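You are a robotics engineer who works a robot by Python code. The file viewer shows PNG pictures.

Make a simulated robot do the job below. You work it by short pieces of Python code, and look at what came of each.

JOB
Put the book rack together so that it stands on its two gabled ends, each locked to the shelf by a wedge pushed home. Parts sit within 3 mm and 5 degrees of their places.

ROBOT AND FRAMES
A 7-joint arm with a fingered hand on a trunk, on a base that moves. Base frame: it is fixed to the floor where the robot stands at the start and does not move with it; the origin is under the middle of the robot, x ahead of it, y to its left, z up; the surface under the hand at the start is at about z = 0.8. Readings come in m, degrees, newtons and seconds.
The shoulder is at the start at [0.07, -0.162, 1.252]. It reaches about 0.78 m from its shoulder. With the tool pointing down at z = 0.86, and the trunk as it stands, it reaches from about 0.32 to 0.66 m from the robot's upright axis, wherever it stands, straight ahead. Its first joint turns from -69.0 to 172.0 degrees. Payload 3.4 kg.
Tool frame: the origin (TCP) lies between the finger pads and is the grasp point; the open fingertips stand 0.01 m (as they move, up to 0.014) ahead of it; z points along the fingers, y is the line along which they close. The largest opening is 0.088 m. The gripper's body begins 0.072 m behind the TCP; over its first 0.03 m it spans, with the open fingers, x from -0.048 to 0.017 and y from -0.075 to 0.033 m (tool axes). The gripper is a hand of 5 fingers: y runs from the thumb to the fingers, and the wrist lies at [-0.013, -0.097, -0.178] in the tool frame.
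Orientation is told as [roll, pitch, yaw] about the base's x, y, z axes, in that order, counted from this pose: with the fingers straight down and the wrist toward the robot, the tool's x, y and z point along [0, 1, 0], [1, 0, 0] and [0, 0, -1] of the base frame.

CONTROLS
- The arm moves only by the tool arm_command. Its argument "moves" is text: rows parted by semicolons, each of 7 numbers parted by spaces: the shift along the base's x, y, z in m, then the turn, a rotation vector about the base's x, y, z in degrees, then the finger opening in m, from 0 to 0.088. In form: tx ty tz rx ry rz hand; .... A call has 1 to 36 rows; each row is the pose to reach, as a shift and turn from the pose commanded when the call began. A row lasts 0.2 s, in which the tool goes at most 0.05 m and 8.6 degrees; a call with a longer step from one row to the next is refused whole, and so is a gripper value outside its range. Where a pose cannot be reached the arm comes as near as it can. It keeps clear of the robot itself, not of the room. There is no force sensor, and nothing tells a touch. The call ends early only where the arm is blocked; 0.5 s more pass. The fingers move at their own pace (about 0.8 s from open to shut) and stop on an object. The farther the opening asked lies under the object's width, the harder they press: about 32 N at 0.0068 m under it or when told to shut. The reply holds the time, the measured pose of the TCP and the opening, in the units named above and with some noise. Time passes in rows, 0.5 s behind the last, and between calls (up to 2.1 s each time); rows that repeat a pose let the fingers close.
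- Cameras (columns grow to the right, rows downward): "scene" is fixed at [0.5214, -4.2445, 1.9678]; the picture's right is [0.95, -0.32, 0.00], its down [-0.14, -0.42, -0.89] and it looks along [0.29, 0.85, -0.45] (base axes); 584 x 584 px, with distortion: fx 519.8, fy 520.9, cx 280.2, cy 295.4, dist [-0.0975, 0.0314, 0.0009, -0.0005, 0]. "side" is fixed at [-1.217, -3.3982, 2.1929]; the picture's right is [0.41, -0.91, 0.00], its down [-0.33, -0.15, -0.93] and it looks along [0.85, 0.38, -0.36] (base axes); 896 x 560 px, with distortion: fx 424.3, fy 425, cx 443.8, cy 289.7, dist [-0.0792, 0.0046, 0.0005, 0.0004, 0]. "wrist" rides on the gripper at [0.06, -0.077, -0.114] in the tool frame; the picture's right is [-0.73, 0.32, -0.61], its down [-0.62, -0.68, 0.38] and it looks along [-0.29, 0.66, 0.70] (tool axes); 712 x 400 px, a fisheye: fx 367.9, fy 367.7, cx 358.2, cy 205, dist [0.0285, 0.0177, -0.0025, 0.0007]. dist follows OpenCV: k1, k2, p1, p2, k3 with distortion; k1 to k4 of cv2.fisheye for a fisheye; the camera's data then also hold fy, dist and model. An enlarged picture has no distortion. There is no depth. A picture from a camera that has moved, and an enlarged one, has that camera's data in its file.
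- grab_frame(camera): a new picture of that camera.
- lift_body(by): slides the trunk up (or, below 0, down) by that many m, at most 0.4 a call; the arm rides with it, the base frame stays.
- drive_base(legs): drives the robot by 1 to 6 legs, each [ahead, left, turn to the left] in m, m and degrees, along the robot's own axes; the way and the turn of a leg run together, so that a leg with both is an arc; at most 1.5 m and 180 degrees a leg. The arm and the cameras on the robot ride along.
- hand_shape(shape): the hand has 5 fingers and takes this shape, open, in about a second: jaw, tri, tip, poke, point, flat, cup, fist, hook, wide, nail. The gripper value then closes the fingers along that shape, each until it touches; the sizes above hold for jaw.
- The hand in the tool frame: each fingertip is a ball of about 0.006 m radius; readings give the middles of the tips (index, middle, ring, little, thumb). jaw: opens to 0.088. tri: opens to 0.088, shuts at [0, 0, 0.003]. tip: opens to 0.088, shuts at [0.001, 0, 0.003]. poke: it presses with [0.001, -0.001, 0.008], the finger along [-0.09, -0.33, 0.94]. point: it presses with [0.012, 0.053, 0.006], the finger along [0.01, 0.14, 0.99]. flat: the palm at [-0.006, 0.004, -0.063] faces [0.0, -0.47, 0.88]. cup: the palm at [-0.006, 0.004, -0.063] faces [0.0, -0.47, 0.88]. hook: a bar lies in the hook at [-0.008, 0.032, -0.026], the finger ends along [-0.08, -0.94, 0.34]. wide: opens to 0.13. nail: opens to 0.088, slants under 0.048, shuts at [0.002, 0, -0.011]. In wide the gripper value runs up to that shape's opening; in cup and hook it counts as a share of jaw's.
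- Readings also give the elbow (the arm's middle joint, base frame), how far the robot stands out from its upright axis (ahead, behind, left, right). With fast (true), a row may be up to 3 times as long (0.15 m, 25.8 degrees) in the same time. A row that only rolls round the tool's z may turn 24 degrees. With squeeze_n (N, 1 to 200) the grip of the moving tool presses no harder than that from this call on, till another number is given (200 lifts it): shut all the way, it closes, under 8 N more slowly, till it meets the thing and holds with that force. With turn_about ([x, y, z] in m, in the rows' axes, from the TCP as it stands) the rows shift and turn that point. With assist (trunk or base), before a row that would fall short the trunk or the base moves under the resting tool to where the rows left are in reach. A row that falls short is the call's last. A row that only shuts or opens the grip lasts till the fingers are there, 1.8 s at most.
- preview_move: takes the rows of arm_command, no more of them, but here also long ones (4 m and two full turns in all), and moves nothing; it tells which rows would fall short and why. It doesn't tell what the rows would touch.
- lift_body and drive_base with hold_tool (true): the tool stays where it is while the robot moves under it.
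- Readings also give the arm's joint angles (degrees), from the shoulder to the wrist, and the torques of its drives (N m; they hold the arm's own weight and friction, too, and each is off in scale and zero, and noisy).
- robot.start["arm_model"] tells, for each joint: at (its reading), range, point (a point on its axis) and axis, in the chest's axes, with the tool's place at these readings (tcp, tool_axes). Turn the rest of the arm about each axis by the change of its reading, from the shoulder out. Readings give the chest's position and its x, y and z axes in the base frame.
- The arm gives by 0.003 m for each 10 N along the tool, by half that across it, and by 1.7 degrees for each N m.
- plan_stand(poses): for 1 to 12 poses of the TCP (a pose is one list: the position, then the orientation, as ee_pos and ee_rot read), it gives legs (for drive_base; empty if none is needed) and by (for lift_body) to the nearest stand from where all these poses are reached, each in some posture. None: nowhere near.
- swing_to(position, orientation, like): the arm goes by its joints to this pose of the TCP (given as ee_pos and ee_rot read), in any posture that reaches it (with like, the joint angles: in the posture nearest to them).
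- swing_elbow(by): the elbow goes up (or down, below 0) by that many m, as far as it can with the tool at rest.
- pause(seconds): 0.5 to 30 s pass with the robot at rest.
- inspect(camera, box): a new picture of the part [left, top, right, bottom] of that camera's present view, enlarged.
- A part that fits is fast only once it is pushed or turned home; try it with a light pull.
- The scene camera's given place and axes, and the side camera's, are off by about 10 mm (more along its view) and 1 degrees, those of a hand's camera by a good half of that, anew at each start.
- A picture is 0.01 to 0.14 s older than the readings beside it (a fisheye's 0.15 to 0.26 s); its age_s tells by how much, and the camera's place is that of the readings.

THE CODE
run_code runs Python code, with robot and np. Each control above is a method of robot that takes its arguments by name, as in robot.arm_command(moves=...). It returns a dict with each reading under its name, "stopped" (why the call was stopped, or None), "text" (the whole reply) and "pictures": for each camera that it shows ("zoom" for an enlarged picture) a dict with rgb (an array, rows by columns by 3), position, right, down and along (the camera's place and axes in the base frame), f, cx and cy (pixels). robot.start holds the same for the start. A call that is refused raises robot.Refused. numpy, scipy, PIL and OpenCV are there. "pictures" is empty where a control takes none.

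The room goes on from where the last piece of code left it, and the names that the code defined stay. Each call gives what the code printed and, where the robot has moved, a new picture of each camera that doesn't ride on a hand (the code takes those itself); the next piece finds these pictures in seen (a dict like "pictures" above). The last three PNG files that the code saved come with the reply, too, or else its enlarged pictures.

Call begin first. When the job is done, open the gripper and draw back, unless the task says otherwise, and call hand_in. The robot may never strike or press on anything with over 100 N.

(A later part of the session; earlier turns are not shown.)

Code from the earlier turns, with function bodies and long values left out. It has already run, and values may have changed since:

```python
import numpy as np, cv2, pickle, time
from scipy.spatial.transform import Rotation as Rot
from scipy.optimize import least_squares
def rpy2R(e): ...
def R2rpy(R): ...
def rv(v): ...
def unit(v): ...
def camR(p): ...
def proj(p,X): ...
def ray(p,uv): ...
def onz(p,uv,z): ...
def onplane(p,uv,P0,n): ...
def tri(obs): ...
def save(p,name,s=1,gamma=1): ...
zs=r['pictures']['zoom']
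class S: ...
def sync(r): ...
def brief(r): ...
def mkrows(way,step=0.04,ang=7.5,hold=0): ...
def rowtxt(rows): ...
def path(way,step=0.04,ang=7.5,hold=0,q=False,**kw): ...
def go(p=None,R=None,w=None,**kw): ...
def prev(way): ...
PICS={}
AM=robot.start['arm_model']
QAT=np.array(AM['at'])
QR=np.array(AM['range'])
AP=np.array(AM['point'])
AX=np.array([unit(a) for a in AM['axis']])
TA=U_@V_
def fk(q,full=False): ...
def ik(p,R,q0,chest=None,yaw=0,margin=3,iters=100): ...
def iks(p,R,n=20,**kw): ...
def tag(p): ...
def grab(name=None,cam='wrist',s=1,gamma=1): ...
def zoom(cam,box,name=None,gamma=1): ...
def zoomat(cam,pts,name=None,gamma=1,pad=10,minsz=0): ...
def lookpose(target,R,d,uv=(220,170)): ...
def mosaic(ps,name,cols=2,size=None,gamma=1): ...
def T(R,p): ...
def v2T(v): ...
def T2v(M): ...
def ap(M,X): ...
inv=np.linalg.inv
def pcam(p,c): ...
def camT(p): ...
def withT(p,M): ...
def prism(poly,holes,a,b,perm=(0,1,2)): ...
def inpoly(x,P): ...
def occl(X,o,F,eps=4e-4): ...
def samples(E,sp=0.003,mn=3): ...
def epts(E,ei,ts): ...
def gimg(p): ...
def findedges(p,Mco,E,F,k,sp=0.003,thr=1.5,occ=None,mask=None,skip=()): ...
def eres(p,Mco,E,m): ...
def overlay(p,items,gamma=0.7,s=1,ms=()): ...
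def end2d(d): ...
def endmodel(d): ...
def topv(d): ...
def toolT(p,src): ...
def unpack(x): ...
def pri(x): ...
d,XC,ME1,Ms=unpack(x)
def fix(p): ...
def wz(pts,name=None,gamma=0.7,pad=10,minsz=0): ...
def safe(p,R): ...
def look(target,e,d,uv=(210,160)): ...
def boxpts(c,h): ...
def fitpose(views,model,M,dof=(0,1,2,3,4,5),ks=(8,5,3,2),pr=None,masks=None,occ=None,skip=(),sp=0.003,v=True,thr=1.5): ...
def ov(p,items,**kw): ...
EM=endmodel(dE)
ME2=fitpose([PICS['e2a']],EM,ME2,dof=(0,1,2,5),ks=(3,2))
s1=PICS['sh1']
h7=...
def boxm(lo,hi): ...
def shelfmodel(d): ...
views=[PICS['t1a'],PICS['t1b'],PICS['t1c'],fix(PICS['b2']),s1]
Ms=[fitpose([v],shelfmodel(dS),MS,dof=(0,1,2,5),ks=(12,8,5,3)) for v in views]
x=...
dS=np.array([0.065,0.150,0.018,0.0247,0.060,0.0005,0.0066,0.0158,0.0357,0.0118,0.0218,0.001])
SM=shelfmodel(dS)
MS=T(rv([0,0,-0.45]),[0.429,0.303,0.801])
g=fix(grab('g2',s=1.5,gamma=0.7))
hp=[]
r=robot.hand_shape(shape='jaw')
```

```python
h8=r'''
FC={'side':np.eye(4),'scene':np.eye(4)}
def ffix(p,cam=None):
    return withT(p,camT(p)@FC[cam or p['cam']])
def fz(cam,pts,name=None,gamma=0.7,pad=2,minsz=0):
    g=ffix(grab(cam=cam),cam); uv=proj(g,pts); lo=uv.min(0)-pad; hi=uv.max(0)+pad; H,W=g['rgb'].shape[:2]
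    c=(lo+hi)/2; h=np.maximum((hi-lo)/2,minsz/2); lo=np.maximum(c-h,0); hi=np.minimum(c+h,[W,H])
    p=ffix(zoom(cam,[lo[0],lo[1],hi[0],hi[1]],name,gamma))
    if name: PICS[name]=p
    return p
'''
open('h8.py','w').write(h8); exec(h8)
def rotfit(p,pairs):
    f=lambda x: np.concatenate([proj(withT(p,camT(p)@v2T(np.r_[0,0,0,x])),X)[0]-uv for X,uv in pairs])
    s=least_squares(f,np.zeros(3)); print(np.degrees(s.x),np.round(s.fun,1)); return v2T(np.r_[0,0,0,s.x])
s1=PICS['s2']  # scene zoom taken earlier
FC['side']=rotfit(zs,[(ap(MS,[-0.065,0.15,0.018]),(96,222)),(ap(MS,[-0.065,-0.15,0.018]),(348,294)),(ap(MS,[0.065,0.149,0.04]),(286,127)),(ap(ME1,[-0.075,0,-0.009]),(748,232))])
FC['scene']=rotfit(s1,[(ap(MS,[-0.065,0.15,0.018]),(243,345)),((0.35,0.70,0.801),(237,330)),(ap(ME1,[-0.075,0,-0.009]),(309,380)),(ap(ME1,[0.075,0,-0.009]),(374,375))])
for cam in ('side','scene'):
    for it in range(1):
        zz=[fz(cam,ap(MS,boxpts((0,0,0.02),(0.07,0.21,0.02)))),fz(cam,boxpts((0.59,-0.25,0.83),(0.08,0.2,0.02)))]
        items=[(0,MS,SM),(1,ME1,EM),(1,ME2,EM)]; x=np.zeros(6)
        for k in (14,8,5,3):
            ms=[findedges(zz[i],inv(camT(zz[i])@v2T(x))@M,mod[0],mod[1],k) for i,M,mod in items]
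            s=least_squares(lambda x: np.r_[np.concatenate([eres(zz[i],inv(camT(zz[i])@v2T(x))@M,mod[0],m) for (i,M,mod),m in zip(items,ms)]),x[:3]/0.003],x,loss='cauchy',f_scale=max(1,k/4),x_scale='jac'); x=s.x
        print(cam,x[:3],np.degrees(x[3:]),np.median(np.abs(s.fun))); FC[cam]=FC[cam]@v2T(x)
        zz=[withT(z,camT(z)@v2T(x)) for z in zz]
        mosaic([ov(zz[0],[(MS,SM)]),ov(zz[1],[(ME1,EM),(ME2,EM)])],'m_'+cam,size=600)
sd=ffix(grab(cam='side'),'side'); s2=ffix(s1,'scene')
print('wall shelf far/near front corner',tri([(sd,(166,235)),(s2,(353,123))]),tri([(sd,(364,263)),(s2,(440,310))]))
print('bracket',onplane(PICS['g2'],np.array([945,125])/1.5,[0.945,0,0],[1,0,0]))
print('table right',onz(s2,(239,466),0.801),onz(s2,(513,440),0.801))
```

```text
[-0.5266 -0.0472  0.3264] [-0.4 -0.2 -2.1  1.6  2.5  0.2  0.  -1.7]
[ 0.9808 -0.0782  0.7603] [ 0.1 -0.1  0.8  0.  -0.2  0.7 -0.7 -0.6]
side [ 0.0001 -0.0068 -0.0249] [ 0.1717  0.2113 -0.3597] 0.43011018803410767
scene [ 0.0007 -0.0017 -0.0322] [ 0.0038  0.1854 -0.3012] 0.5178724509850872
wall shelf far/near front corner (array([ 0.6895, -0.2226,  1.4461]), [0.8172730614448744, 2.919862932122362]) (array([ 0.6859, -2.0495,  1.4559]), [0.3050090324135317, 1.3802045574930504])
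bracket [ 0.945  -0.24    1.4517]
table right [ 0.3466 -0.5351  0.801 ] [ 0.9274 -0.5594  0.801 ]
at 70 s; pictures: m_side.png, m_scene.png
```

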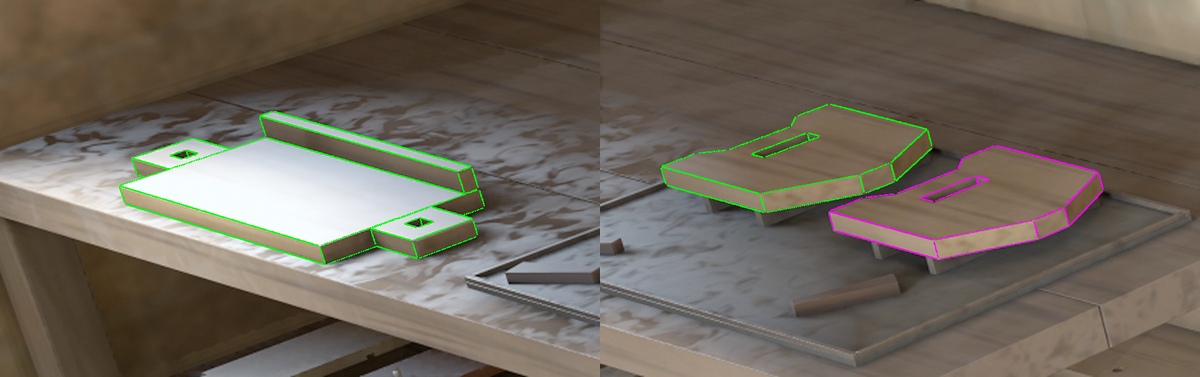

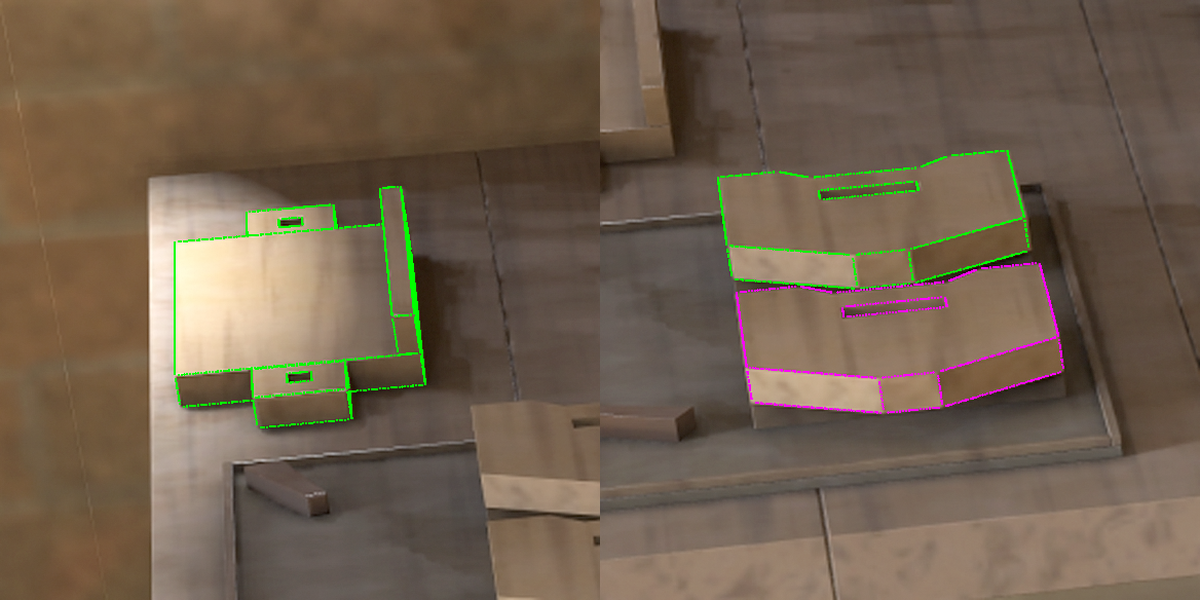

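```python
h9=r'''
def rod(a,t):
    K=np.array([[0,-a[2],a[1]],[a[2],0,-a[0]],[-a[1],a[0],0]]); return np.eye(3)+np.sin(t)*K+(1-np.cos(t))*K@K
TCP0=np.array(AM['tcp'])
def fk(q,full=False):
    R=np.eye(3); t=np.zeros(3); pts=[]; axs=[]
    for i in range(7):
        pts.append(R@AP[i]+t); axs.append(R@AX[i]); Ri=rod(AX[i],np.radians(q[i]-QAT[i]))
        t=t+R@(AP[i]-Ri@AP[i]); R=R@Ri
    p=R@TCP0+t
    return (p,R@TA,np.array(pts),np.array(axs)) if full else (p,R@TA)
QM=QR.mean(1); QH=(QR[:,1]-QR[:,0])/2
def stand(poses,b0=(0,0,0,1.4),q0=(35,40,-60,80,40,-30,10),fixb=(),xmax=0.05,ymax=0.40,v=True):
    n=len(poses); b0=np.array(b0,float)
    def f(x):
        b=x[:4]; C=rod([0,0,1],np.radians(b[2])); o=np.array([b[0],b[1],b[3]]); out=[]; Q=x[4:].reshape(n,7)
        for (p,R),q in zip(poses,Q):
            pp,RR,pts,_=fk(q,True); D=R@(C@RR).T
            out+=list((C@pp+o-p)*300)+list((D-np.eye(3)).ravel()*60)
            out+=list(((q-QM)/QH)**3*2)+[max(0,35-q[3])/15,max(0,15-q[1])/10]
            el=C@pts[3]+o; out+=[max(0,1.02-el[2])*50,max(0,el[1]-0.6)*50]
        out+=list((np.diff(Q,axis=0)/100).ravel())
        out+=[max(0,b[0]-xmax)*500,max(0,b[1]-ymax)*500,max(0,b[3]-1.43)*500]+[(b[i]-b0[i])*(1000 if i in fixb else (0.002 if i==2 else 0.3)) for i in range(4)]
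        return np.array(out)
    s=least_squares(f,np.r_[b0,np.tile(q0,n)],x_scale=np.r_[0.1,0.1,20,0.1,np.ones(7*n)*20],max_nfev=60)
    Q=s.x[4:].reshape(n,7)
    if v: print('base',np.round(s.x[:4],3),'cost',round(s.cost,2),'margin',np.round(np.minimum(Q-QR[:,0],QR[:,1]-Q).min(0))); print(np.round(Q))
    return s.x[:4],Q
def settle(t=0.5):
    r=robot.pause(seconds=t); S.last=r; return r
def drive_to(x,y,h,**kw):
    bx,by,bh=S.last['robot x, y, heading']; d=rv([0,0,-bh])@[x-bx,y-by,0]; dh=(h-bh+180)%360-180; legs=[]
    if np.linalg.norm(d)>0.003: legs.append([float(d[0]),float(d[1]),0])
    if abs(dh)>0.5: legs.append([0,0,float(dh)])
    r=robot.drive_base(legs=legs,**kw)
    if r['stopped']: print('!!',r['text'])
    r=settle(); sync(r); brief(r); return r
def trunk_to(z,**kw):
    r=robot.lift_body(by=float(z-S.last['chest position'][2]),**kw)
    if r['stopped']: print('!!',r['text'])
    r=settle(); sync(r); return r
def swing(p,R,like=None):
    kw={} if like is None else dict(like=[float(a) for a in like])
    r=robot.swing_to(position=[float(a) for a in p],orientation=[float(a) for a in R2rpy(R)],**kw)
    if r['stopped']: print('!!',r['text'])
    r=settle(); sync(r); brief(r); return r
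def eeT(): return T(rpy2R(S.last['ee_rot']),S.last['ee_pos'])
def pR(M): return M[:3,3].copy(),M[:3,:3].copy()
def chk(way):
    rows=[]; p,R=S.p,S.R
    for w_ in way:
        p=p if w_[0] is None else np.array(w_[0],float); R=R if w_[1] is None else w_[1]; rows.append((p,R,0.05))
    t=robot.preview_move(moves=rowtxt(rows))['text'].split('\n')[0]; print(t); return 'every row' in t
'''
open('h9.py','w').write(h9); exec(h9)
G=T(rpy2R([0,0,180]),[0,0.181,0.012])   # tool in the shelf frame
def shelf_at(s):
    ang=-0.45-89.55*s; piv=np.array([0.429,0.24,0.801])+s*np.array([-0.005,-0.035,0])
    R=rv([0,0,ang]); return T(R,piv+R@[0,0.063,0])
poses=[pR(shelf_at(s)@G) for s in (0,0.33,0.66,1)]
print([p for p,R in poses],shelf_at(1)[:3,3])
b,Q=stand(poses,b0=(0.04,0.0,70,1.35))
b,Q=stand(poses,b0=(0.04,0.0,70,1.35),q0=(70,40,-120,80,80,-30,-30))
```

```text
[array([0.4309, 0.484 , 0.813 ]), array([0.5494, 0.4398, 0.813 ]), array([0.6361, 0.3405, 0.813 ]), array([0.668, 0.205, 0.813])] [0.487 0.205 0.801]
base [ 0.05   0.235 72.128  1.246] cost 5.69 margin [57. 63. 65. 47. 39. 17. 62.]
[[  43.   65.  -77.   83.  115.  -63. -108.]
 [  20.   70.  -49.   66.  125.  -64. -110.]
 [  25.   80.  -82.   52.   -8.   55.   55.]
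 [  -9.   84.  -78.   49.   39.   56.   43.]]
base [ 0.05   0.187 70.729  1.222] cost 5.65 margin [54. 57. 60. 54. 39. 15. 66.]
[[  57.   58.  -87.   77.  119.  -66. -106.]
 [  38.   66.  -61.   63.  123.  -66. -104.]
 [  -1.   70.  -19.   56.  125.  -62.  -98.]
 [ -12.   90.  -63.   61.   29.   45.   49.]]
at 70 s; pictures: none, as the robot has not moved
```

```python
h9=h9.replace("np.diff(Q,axis=0)/100","np.diff(Q,axis=0)/100+(np.diff(Q,axis=0)/35)**3"); open('h9.py','w').write(h9); exec(h9)
poses=[pR(shelf_at(s)@G) for s in np.linspace(0,1,5)]
for q0 in ((35,40,-60,80,100,-50,-80),(70,40,-120,80,80,-30,-30),(30,60,-70,70,30,30,30)):
    b,Q=stand(poses,b0=(0.04,0.1,70,1.35),q0=q0)
```

```text
base [ 0.05   0.247 50.453  1.246] cost 5.73 margin [76. 61. 49. 45. 32. 12. 62.]
[[  63.   38.  -98.   70.  117.  -68. -110.]
 [  57.   44.  -85.   58.  119.  -69. -108.]
 [  48.   51.  -69.   49.  119.  -69. -105.]
 [  34.   59.  -50.   47.  120.  -64. -100.]
 [  10.   69.  -35.   52.  132.  -53.  -94.]]
base [ 0.05   0.24  48.181  1.221] cost 5.82 margin [86. 58. 45. 51. 29. 12. 64.]
[[  69.   35. -102.   72.  120.  -68. -108.]
 [  63.   42.  -91.   60.  122.  -69. -106.]
 [  55.   51.  -77.   53.  122.  -68. -102.]
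 [  42.   61.  -61.   53.  123.  -63.  -95.]
 [  20.   74.  -49.   59.  135.  -50.  -90.]]
base [ 0.05   0.248 60.211  1.268] cost 2.34 margin [ 78.  71.  45.  41. 106.  21. 106.]
[[  61.   49. -102.   74.  -58.   60.   66.]
 [  56.   55.  -95.   60.  -47.   60.   64.]
 [  48.   62.  -88.   49.  -36.   60.   63.]
 [  35.   69.  -81.   43.  -21.   57.   62.]
 [  12.   76.  -72.   45.    2.   50.   59.]]
at 70 s; pictures: none, as the robot has not moved
```

```python
h10=r'''
def baseT(b=None):
    if b is None: b=list(S.last['robot x, y, heading'])+[S.last['chest position'][2]]
    return T(rv([0,0,b[2]]),[b[0],b[1],b[3]])
def relpose(M,b): return baseT()@inv(baseT(b))@M
def up(M,dz): M=M.copy(); M[2,3]+=dz; return M
def servo(p,R=None,n=3,tol=0.0004,atol=0.15,v=True):
    """bring the measured pose to p,R by shifting the command"""
    p=np.array(p,float)
    for i in range(n):
        M=eeT(); dp=p-M[:3,3]; dR=np.eye(3) if R is None else R@M[:3,:3].T; a=np.degrees(Rot.from_matrix(dR).magnitude())
        if np.linalg.norm(dp)<tol and a<atol: break
        go(S.p+dp,dR@S.R,hold=1,q=True,step=0.01)
        if S.bad: break
    M=eeT()
    if v: print('servo err mm',np.round((M[:3,3]-p)*1000,1),'deg',None if R is None else np.round(np.degrees(Rot.from_matrix(M[:3,:3]@R.T).as_rotvec()),2),'cmd-meas',np.round((S.p-M[:3,3])*1000,1))
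'''
open('h10.py','w').write(h10); exec(h10)
b=np.array([0.045,0.25,60,1.27]); P0=up(shelf_at(0)@G,0.12)
q,e,_=ik(*pR(P0),Q[0],chest=np.array([b[0],b[1],b[3]]),yaw=60); print(q,e)
go(w=0.074,hold=3,q=True)
M=relpose(P0,b); print(M[:3,3],R2rpy(M[:3,:3]))
r=swing(*pR(M),like=q)
```

```text
[  75.3156   59.16   -101.319    92.0434  -58.6987   67.9133   79.7824] 3.652436748785443e-05
[0.3941 0.0886 1.097 ] [  0.     0.   119.45]
t 75.6 pos [0.3946, 0.0881, 1.0972] rot [-0.2, -0.1, 119.4] w 0.0779 stop None 
  q [75.5, 59.1, -101.4, 93.3, -59.2, 67.3, 81.0] tq [9.68, 1.43, 4.9, 0.55, 0.48, 0.01, 0.05] elb [0.2447, -0.1089, 1.3816] base [-0.0011, 0.3065, -0.1] chest [0.0023, 0.3033, 1.4348]
at 76 s; pictures: scene, side
```

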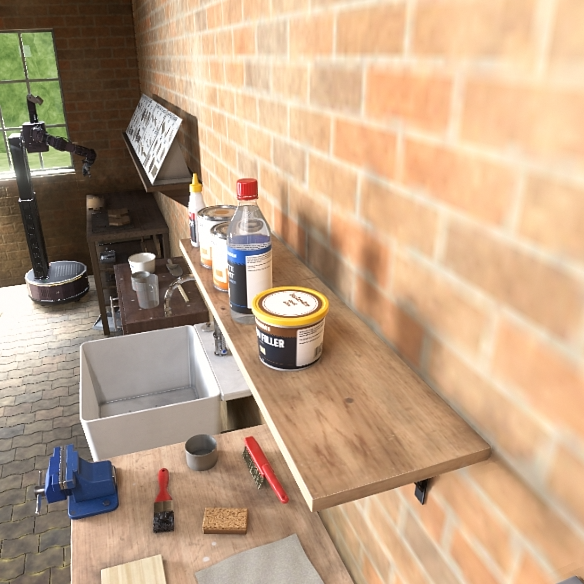

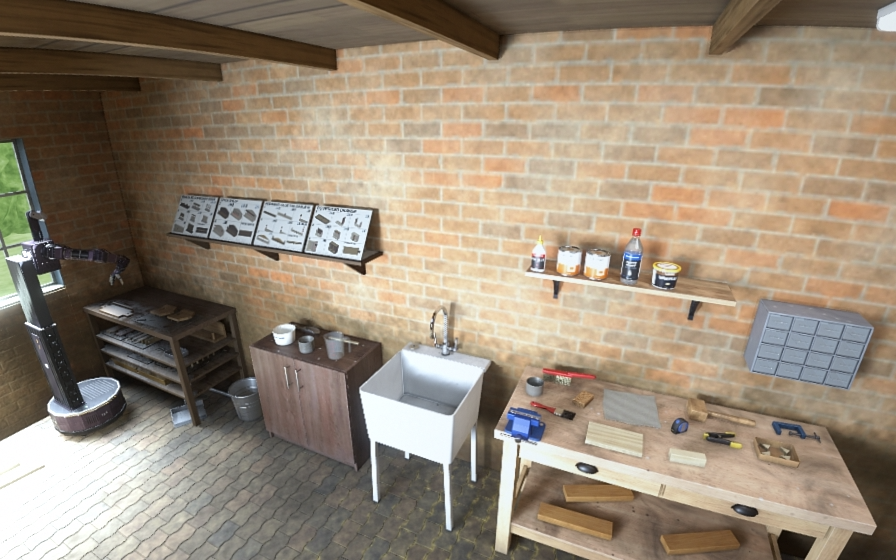

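```python
drive_to(0.04,0.25,60); print(S.last['stands out'])
trunk_to(1.27); brief(S.last)
go(*pR(up(shelf_at(0)@G,0.10)),0.074,hold=2)
z=wz(ap(MS,boxpts((0,0.15,0.01),(0.07,0.06,0.01))))
M=fitpose([z],SM,MS,dof=(0,1,2,5),ks=(14,8,5,3,2)); print(M[:3,3])
ov(z,[(M,SM)]).save('m.png')
chk([pR(shelf_at(s)@G) for s in np.linspace(0,1,10)])
```

```text
t 79.6 pos [0.4315, 0.4722, 1.0976] rot [-0.2, -0.1, 177.9] w 0.0779 stop None 
  q [75.5, 59.1, -101.3, 93.3, -59.2, 67.3, 81.0] tq [9.65, 1.7, 4.76, 0.47, 0.5, 0.05, -0.02] elb [0.5221, 0.2391, 1.3807] base [0.039, 0.2502, 58.2] chest [0.0427, 0.2479, 1.4342]
[0.505, 0.261, 0.261, 0.482]
t 82.8 pos [0.4328, 0.4721, 0.933] rot [-0.2, -0.1, 177.9] w 0.0779 stop None 
  q [75.6, 59.2, -101.4, 93.3, -59.2, 67.4, 80.9] tq [9.61, 1.99, 4.83, 0.42, 0.49, 0.05, -0.01] elb [0.5197, 0.2407, 1.2185] base [0.039, 0.2502, 58.2] chest [0.0435, 0.2481, 1.2691]
t 84.6 pos [0.4302, 0.4829, 0.9139] rot [0.0, 0.2, 179.6] w 0.0779 stop None 
  q [73.5, 55.4, -101.5, 88.9, -59.4, 67.1, 78.4] tq [9.77, 2.45, 4.77, 0.35, 0.47, 0.09, -0.03] elb [0.5158, 0.2597, 1.2093] base [0.039, 0.2502, 58.2] chest [0.0435, 0.2482, 1.2691]
  err mm [-0.7164 -1.0925  0.9   ] deg [-0.0015 -0.2     0.05  ]
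fit n 283 med 0.47 d mm/deg [ 0.65 -1.39 -0.01 -0.19]
[0.4296 0.3016 0.801 ]
every row is in reach
at 85 s; pictures: scene, side, m.png
```

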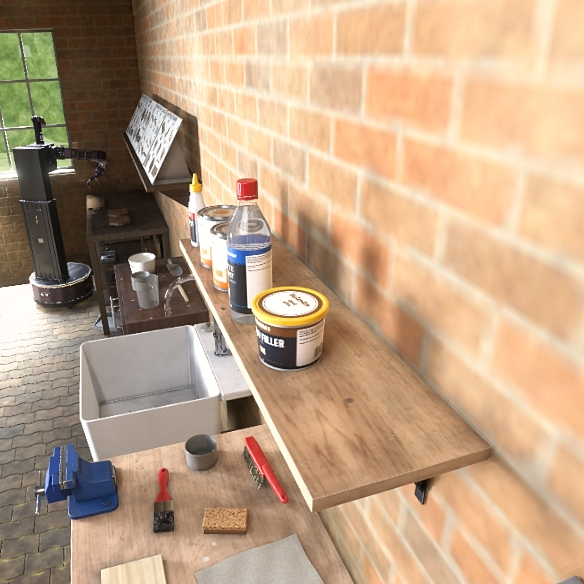

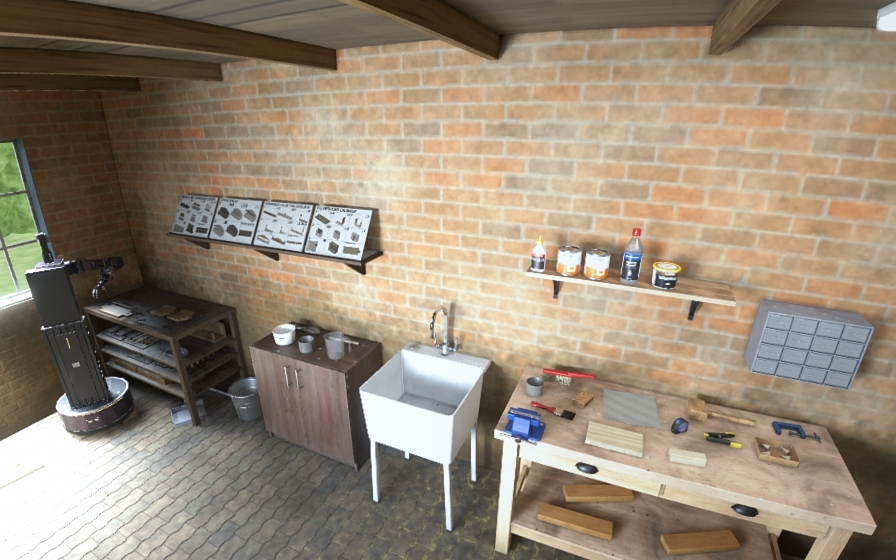

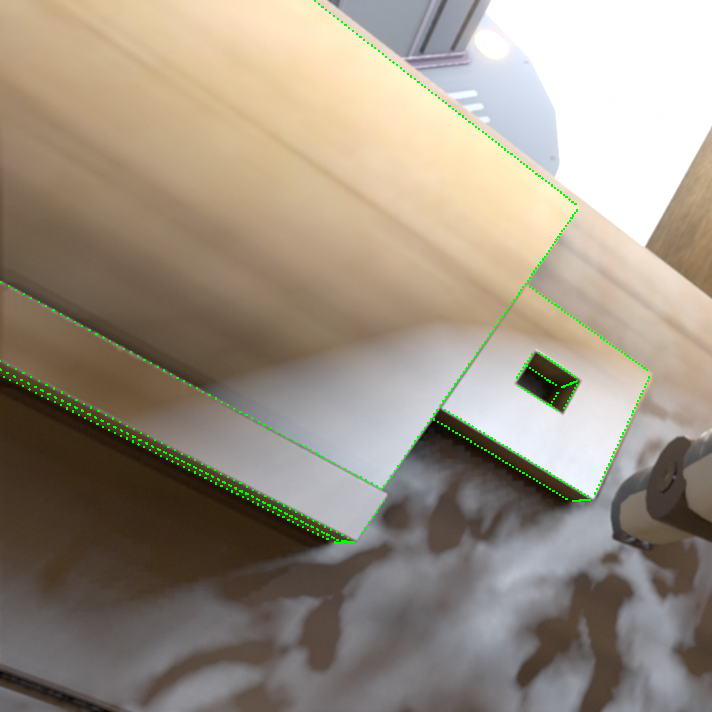

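```python
MS=T(rv([0,0,-0.5]),[0.4296,0.302,0.801])
def shelf_at(th,xe=0.342):
    k=(0.428-xe)/0.7071; F=np.array([0.428,0.152,0.801]); t=np.radians(th)
    if th>45: F=F-k*np.array([0.7071-np.cos(t),np.sin(t)-0.7071,0])
    R=rv([0,0,-th]); return T(R,F+R@[0,0.15,0])
ok=chk([pR(shelf_at(t)@G) for t in np.linspace(0.5,90,16)]); print(shelf_at(90)[:3,3])
Pg=MS@G
go(*pR(up(Pg,0.02)),hold=1,q=True,step=0.025); servo(*pR(up(Pg,0.02)))
go(S.p-[0,0,0.019],step=0.007,hold=1)
z=wz(ap(MS,boxpts((0,0.18,0.01),(0.05,0.04,0.01))),'pre')
r=go(w=0.0,hold=3); print(r['fingertips'])
grab('g',s=1.3,gamma=0.7);
```

```text
would fall short: row 7, 8, 9, 10, 11, 12, 13, 14, 15, 16 (row 7: joint 6 at its end (1 is at the shoulder); short by 0.029 m and 5.0 degrees; the last pose is in reach with the trunk moved by -0.15 m; with assist the robot looks for a place from which the rows are in reach)
[0.492  0.1164 0.801 ]
servo err mm [-0.6  0.2  0.2] deg [0.1 0.1 0.1] cmd-meas [1.6 0.5 0.1]
t 88.9 pos [0.4304, 0.4818, 0.8142] rot [-0.1, -0.2, 179.6] w 0.0779 stop None 
  q [60.9, 46.4, -100.9, 71.3, -58.0, 62.2, 65.7] tq [10.27, 2.99, 3.93, 0.26, 0.4, 0.17, -0.02] elb [0.4971, 0.2877, 1.1516] base [0.039, 0.2502, 58.2] chest [0.0435, 0.2484, 1.2691]
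  err mm [-1.818  -1.8724 -0.1   ] deg [0.1016 0.1993 0.3997]
t 91.7 pos [0.4301, 0.4822, 0.8139] rot [-0.1, -0.2, 179.7] w 0.0449 stop None 
  q [60.9, 46.3, -100.9, 71.2, -58.1, 62.3, 65.5] tq [10.9, 4.25, 4.07, 0.46, 0.53, 0.18, 0.15] elb [0.4953, 0.2889, 1.1498] base [0.039, 0.2502, 58.2] chest [0.0435, 0.2485, 1.2691]
  err mm [-2.118  -1.4724 -0.4   ] deg [0.1014 0.1994 0.4997]
[[0.0055, 0.0326, 0.0046], [-0.0091, 0.0331, 0.003], [-0.0231, 0.0348, 0.0005], [-0.0359, 0.0315, -0.0102], [0.0005, -0.0228, 0.002]]
at 92 s; pictures: scene, side, pre.png, g.png
```

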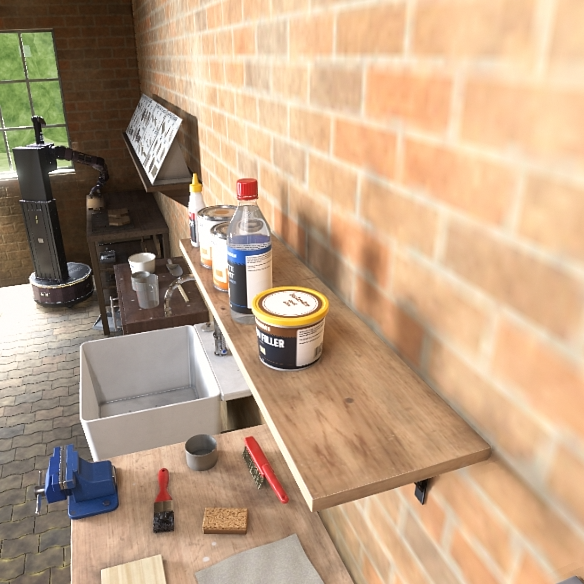

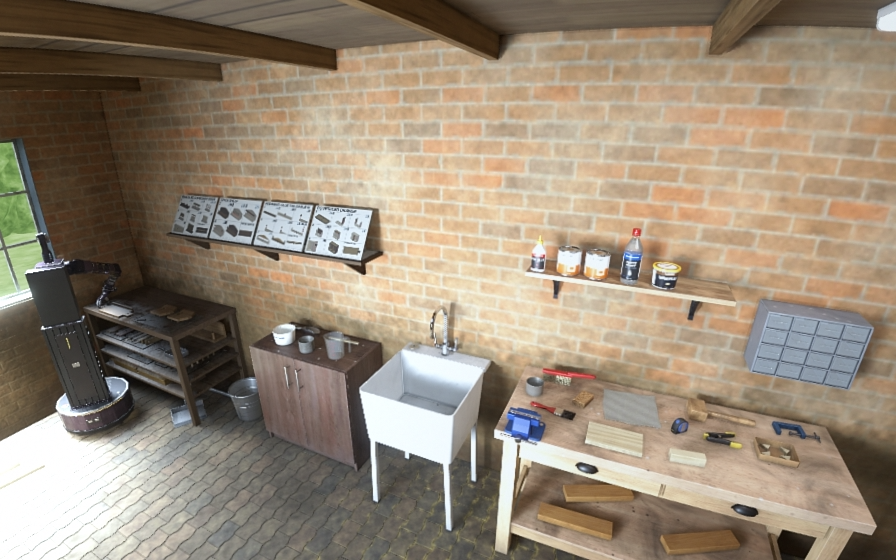

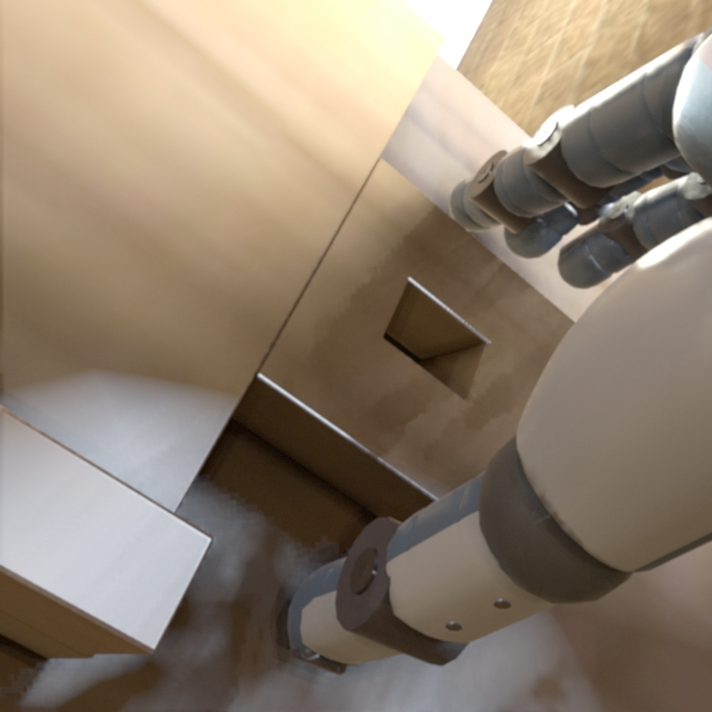

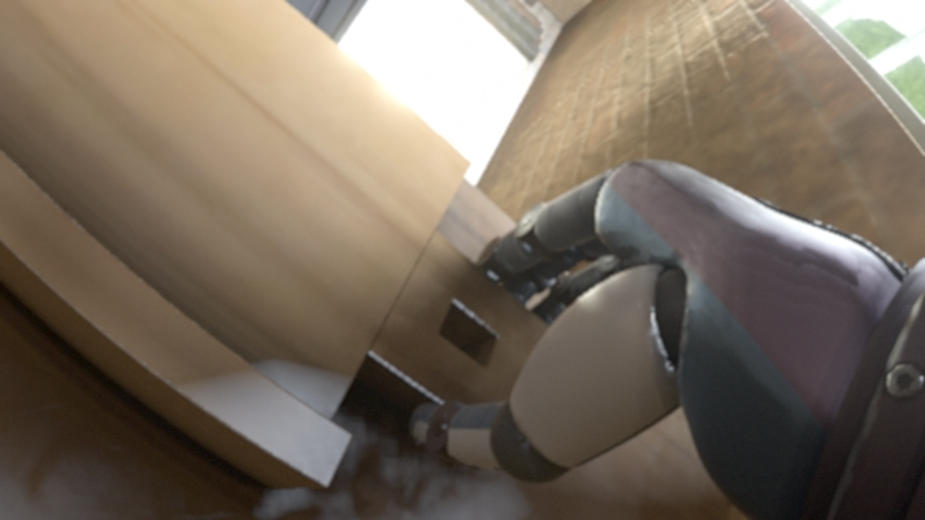

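```python
z=wz(ap(MS,boxpts((0,0.15,0.01),(0.07,0.06,0.01))))
M=fitpose([z],SM,MS,dof=(0,1,2,5),ks=(20,14,8,5,3,2))
Gc=inv(shelf_at(0.5))@T(S.R,S.p)
way=[pR(up(shelf_at(t)@Gc,0.003))+(None,) for t in np.linspace(0.5,30,13)]
if chk(way): path(way,step=0.016,hold=1)
z=wz(ap(shelf_at(30),boxpts((0,0.05,0.01),(0.07,0.16,0.01))))
M2=fitpose([z],SM,eeT()@inv(Pg)@M,ks=(20,14,8,5,3,2)); ov(z,[(M2,SM)]).save('m.png'); print(M2[:3,3],np.degrees(T2v(M2)[3:]),shelf_at(30)[:3,3])
chk([pR(up(shelf_at(t)@Gc,0.003)) for t in np.linspace(30,90,13)])
for cz in (1.27,1.2,1.15,1.1):
    q=S.last['joint angles']; out=[]
    for t in np.linspace(30,90,7):
        q,e,_=ik(*pR(shelf_at(t)@Gc),q,chest=np.array([0.0435,0.2485,cz]),yaw=58.2); out.append((round(q[3]),round(q[5]),round(e*1000)))
    print(cz,out)
```

```text
fit n 176 med 0.26 d mm/deg [-0.65 -0.97  1.87  0.52]
every row is in reach
t 94.8 pos [0.596, 0.4357, 0.8177] rot [0.2, -0.1, 150.2] w 0.0436 stop None 
  q [55.6, 42.5, -90.4, 21.6, -42.8, 78.9, 50.6] tq [12.29, 4.83, 2.43, -0.74, 0.88, 0.4, 0.34] elb [0.4791, 0.2989, 1.1315] base [0.039, 0.2502, 58.2] chest [0.0438, 0.2484, 1.2692]
  err mm [ 1.0055 -2.8959  0.4   ] deg [-0.1233  0.1873  0.5   ]
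fit n 258 med 0.26 d mm/deg [ 4.4  -0.47 -5.66  0.76 -0.66  1.59]
[0.5094 0.2776 0.8025] [  0.7416  -0.3036 -27.6925] [0.503  0.2819 0.801 ]
would fall short: row 2, 3, 4, 5, 6, 7, 8, 9, 10, 11, 12, 13 (row 2: joint 6 at its end (1 is at the shoulder); short by 0.019 m and 3.0 degrees; the last pose is in reach with the trunk moved by -0.15 m; with assist the robot looks for a place from which the rows are in reach)
1.27 [(16, 78, 1), (20, 72, 23), (20, 71, 26), (20, 72, 25), (20, 72, 23), (20, 73, 18), (20, 75, 11)]
1.2 [(49, 74, 0), (31, 78, 0), (22, 78, 3), (21, 78, 2), (24, 75, 0), (33, 69, 0), (41, 65, 0)]
1.15 [(58, 75, 0), (46, 78, 0), (38, 78, 0), (39, 75, 0), (42, 71, 0), (47, 66, 0), (52, 61, 0)]
1.1 [(64, 78, 0), (53, 78, 0), (47, 78, 0), (48, 76, 0), (50, 73, 0), (54, 69, 0), (59, 65, 0)]
at 95 s; pictures: scene, side, m.png
```

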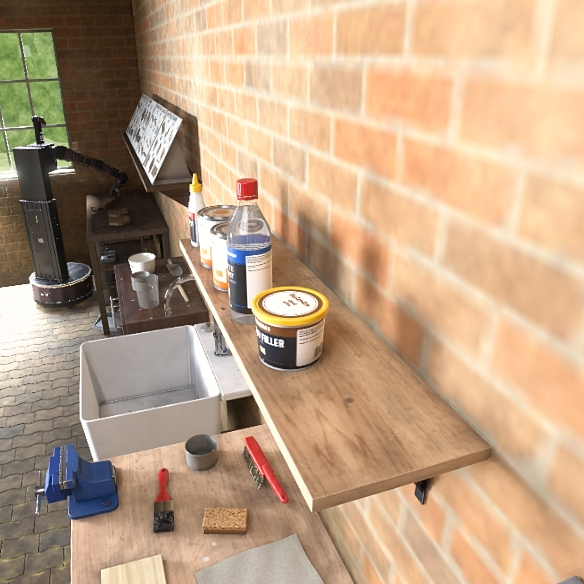

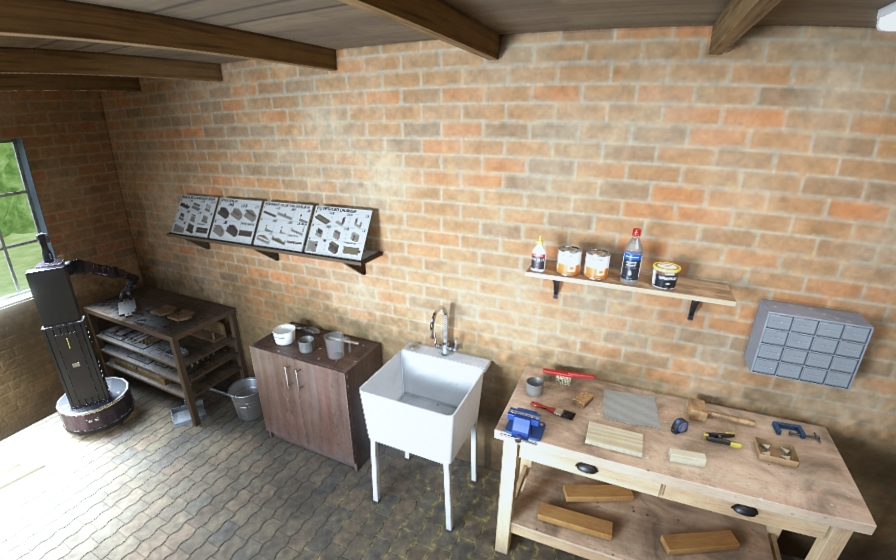

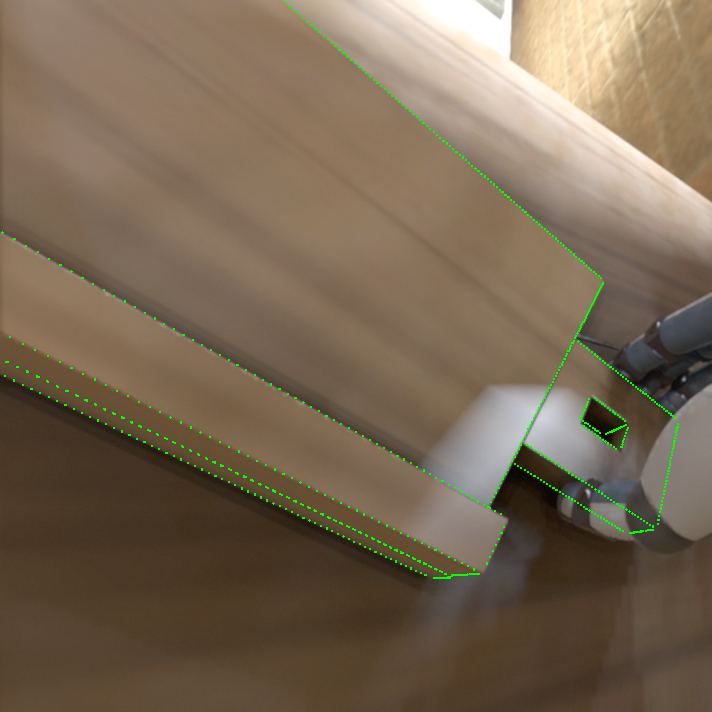

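```python
r=trunk_to(1.14,hold_tool=True); brief(r)
way=[pR(up(shelf_at(t)@Gc,0.003))+(None,) for t in np.linspace(32,90,24)]
if chk(way):
    path(way[:12],step=0.016,hold=1)
    z=fz('scene',boxpts((0.52,0.2,0.82),(0.24,0.2,0.03)),'s')
    z=wz(ap(shelf_at(60),boxpts((0,0.05,0.01),(0.07,0.16,0.01))))
    M2=fitpose([z],SM,eeT()@inv(Pg)@M,ks=(20,14,8,5,3,2)); ov(z,[(M2,SM)]).save('m.png'); print(M2[:3,3],np.degrees(T2v(M2)[3:]),shelf_at(59.7)[:3,3])
```

```text
t 97.8 pos [0.5957, 0.4373, 0.8178] rot [0.4, 0.0, 150.0] w 0.043 stop None 
  q [73.8, 63.6, -96.2, 60.6, -48.0, 76.0, 73.0] tq [10.25, 2.64, 5.31, -0.59, 1.18, 0.04, 0.37] elb [0.5238, 0.218, 1.0922] base [0.039, 0.2502, 58.2] chest [0.0435, 0.2477, 1.14]
every row is in reach
t 101.2 pos [0.6922, 0.2969, 0.8155] rot [-0.2, 0.0, 119.7] w 0.0431 stop None 
  q [63.6, 75.2, -91.6, 42.7, -35.7, 75.6, 70.1] tq [8.03, 7.14, 4.7, -1.39, 0.88, 0.14, 0.15] elb [0.5105, 0.1549, 1.0925] base [0.039, 0.2502, 58.2] chest [0.0432, 0.2472, 1.1396]
  err mm [ 1.7427 -2.0602 -1.8   ] deg [ 0.0995 -0.1729 -0.261 ]
fit n 240 med 0.15 d mm/deg [-2.28  2.42  1.97 -2.22 -1.42 -2.16]
[0.5316 0.2097 0.8067] [ -1.1027  -2.5669 -61.93  ] [0.5329 0.2087 0.801 ]
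at 101 s; pictures: scene, side, s.png, m.png
```

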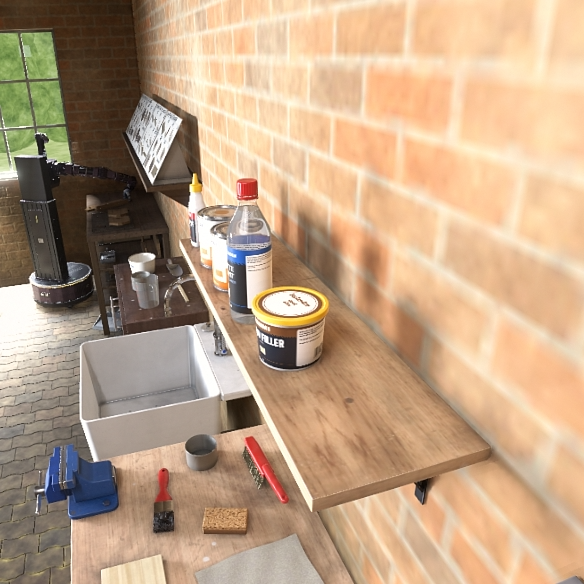

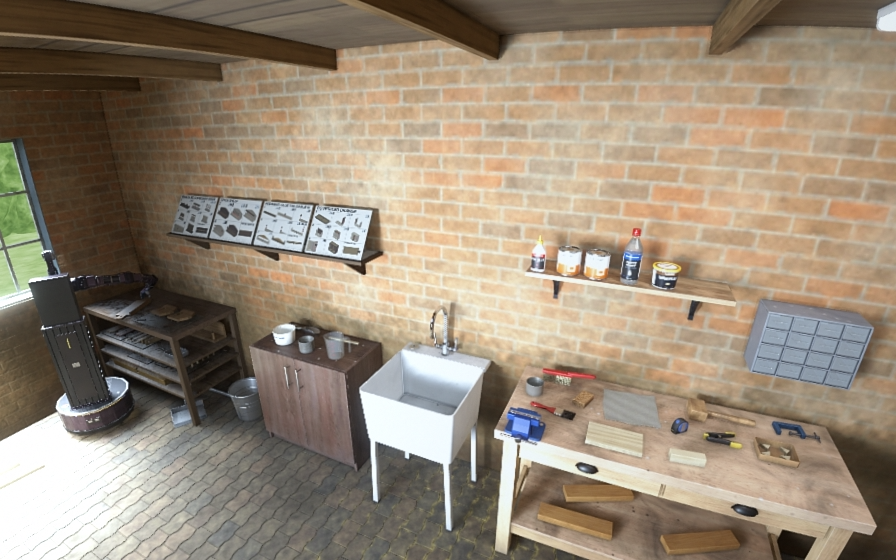

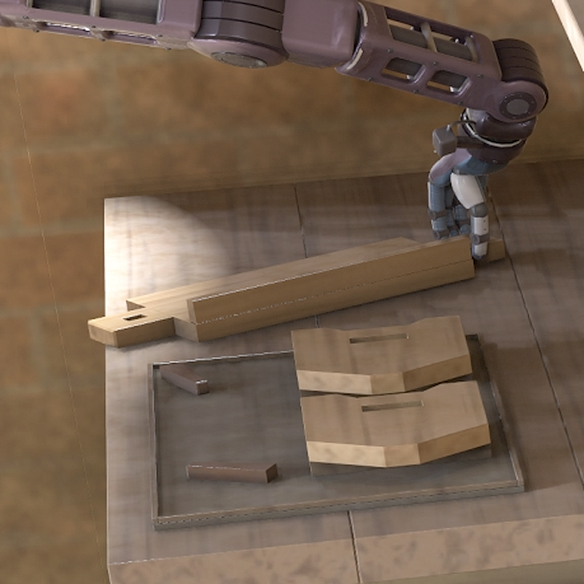

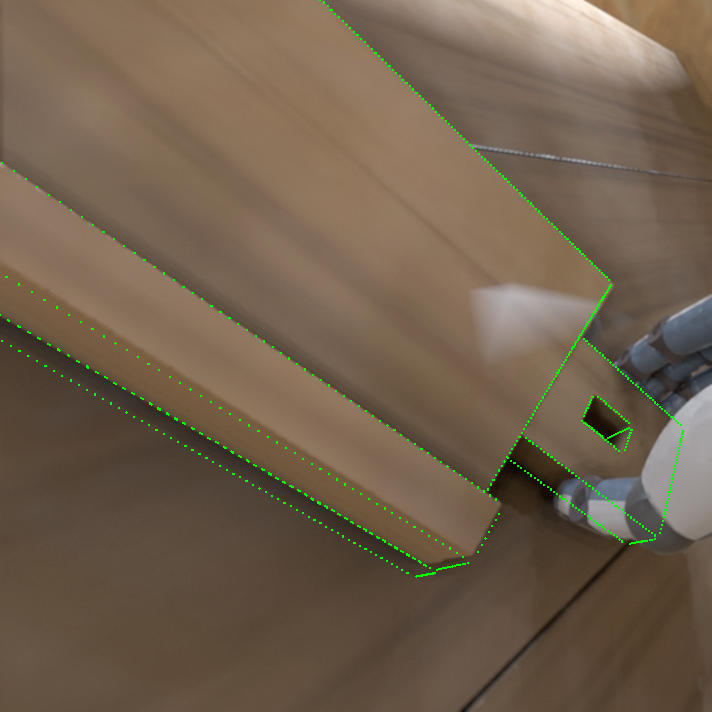

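```python
path(way[12:],step=0.016,hold=1)
def fviews(pts,pad=2): return [fz('scene',pts,pad=pad),fz('side',pts,pad=pad)]
Mg=shelf_at(90); vs=fviews(ap(Mg,boxpts((0,0,0.02),(0.07,0.22,0.02))))
M2=fitpose(vs,SM,Mg,dof=(0,1,5),ks=(25,18,12,8,5,3)); print(M2[:3,3],np.degrees(T2v(M2)[3:]))
mosaic([ov(v,[(M2,SM)]) for v in vs],'m')
```

```text
t 104.1 pos [0.6721, 0.1142, 0.8175] rot [-0.5, -0.1, 89.4] w 0.0433 stop None 
  q [45.4, 99.3, -102.9, 57.8, -0.2, 58.9, 61.9] tq [0.98, 11.01, 3.1, -2.89, 0.62, 0.6, -0.02] elb [0.4675, 0.0433, 1.1536] base [0.039, 0.2502, 58.2] chest [0.0432, 0.2468, 1.1402]
  err mm [-1.5966 -0.853   0.2   ] deg [ 0.0964 -0.5002 -0.3006]
fit n 1654 med 0.61 d mm/deg [0.15 9.91 0.68]
[0.4922 0.1263 0.801 ] [  0.       0.     -89.3241]
at 104 s; pictures: scene, side, m.png
```

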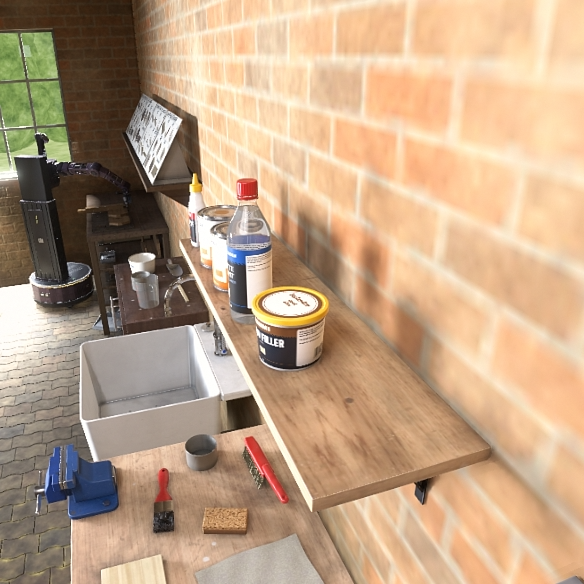

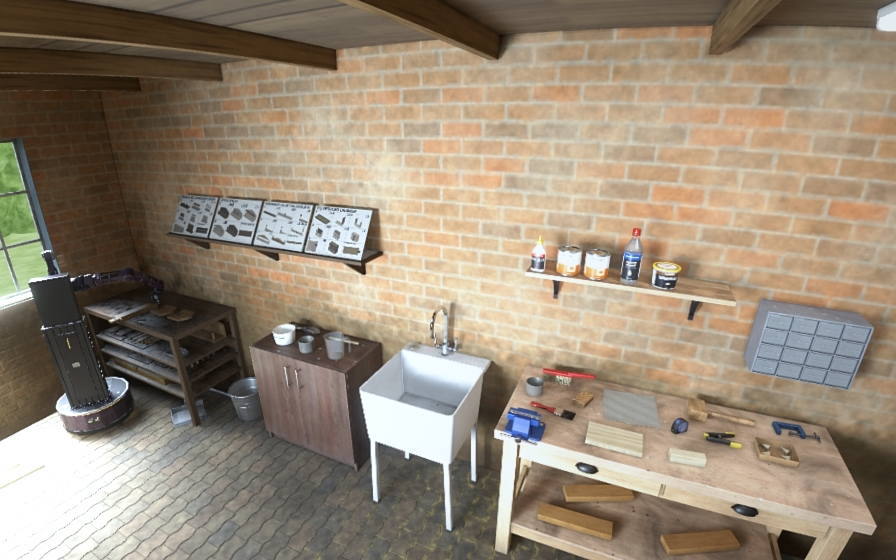

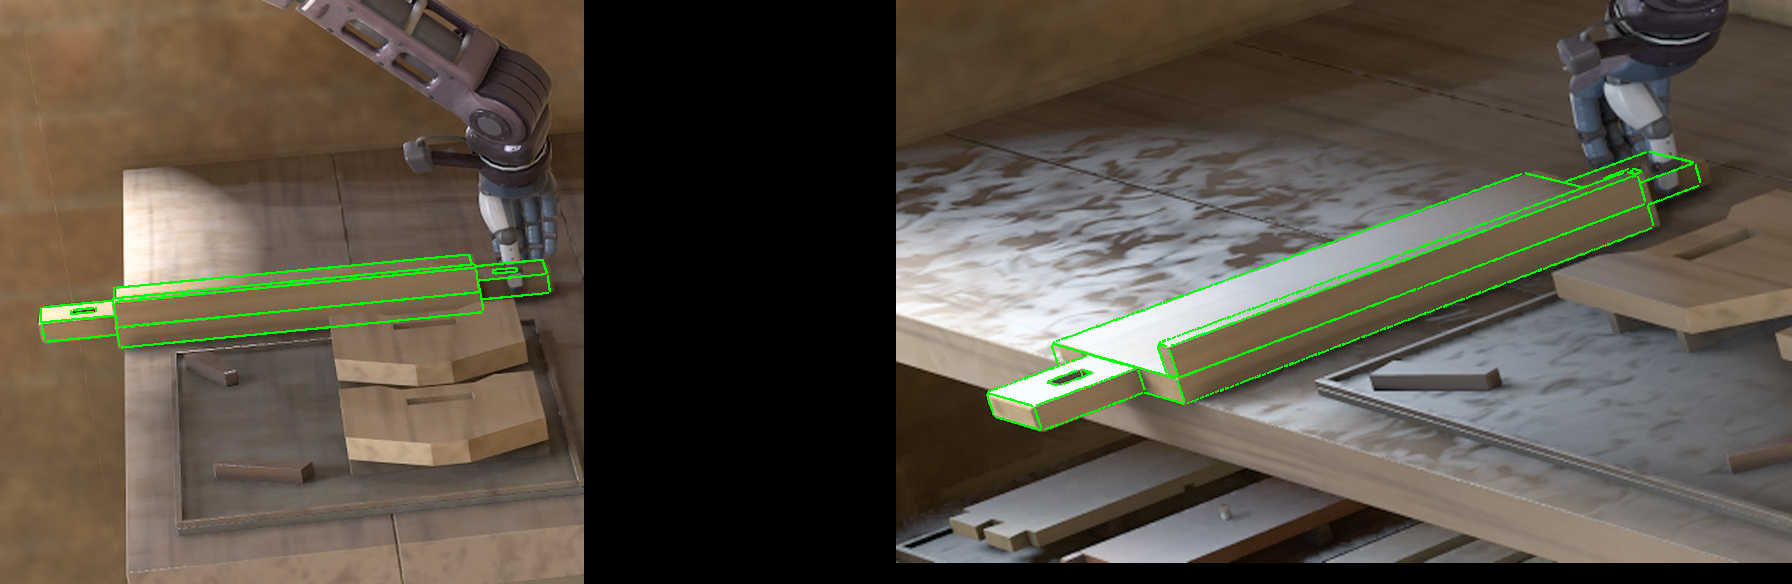

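```python
go(S.p+[-0.014,0,0],step=0.005,q=True); go(S.p+[0,0,-0.003],step=0.003,q=True)
go(w=0.046,hold=2,q=True); go(w=0.075,hold=3,q=True)
go(S.p+[-0.0,0,0.03],step=0.015,q=True); go(S.p+[-0.04,0,0.10],hold=1)
Mg=M2.copy(); Mg[0,3]-=0.014; vs=fviews(ap(Mg,boxpts((0,0,0.02),(0.07,0.22,0.02))))
MS=fitpose(vs,SM,Mg,dof=(0,1,5),ks=(12,8,5,3)); print(MS[:3,3],np.degrees(T2v(MS)[3:]))
z=wz(ap(MS,boxpts((0,0.05,0.01),(0.07,0.16,0.01))))
M=fitpose([z],SM,MS,dof=(0,1,2,5),ks=(14,8,5,3,2)); print(M[:3,3],np.degrees(T2v(M)[3:]))
mosaic([ov(vs[0],[(MS,SM)]),ov(z,[(M,SM)])],'m',size=600)
```

```text
t 111.4 pos [0.6232, 0.1137, 0.9457] rot [-0.5, -0.1, 89.5] w 0.0744 stop None 
  q [40.1, 122.9, -85.4, 83.8, -11.4, 57.9, 75.8] tq [-0.84, 10.27, 4.05, -2.4, 0.47, 0.06, 0.04] elb [0.402, 0.0014, 1.2492] base [0.039, 0.2502, 58.2] chest [0.0429, 0.2461, 1.1397]
  err mm [ 3.5034 -1.353   1.4   ] deg [ 0.0969 -0.5002 -0.2006]
fit n 1723 med 0.58 d mm/deg [ 2.24 -3.23 -1.23]
[0.4804 0.1231 0.801 ] [ -0.      -0.     -90.5586]
fit n 416 med 0.36 d mm/deg [ 0.79 -1.13  1.11 -0.09]
[0.4812 0.1219 0.8021] [ -0.      -0.     -90.6489]
at 111 s; pictures: scene, side, m.png
```

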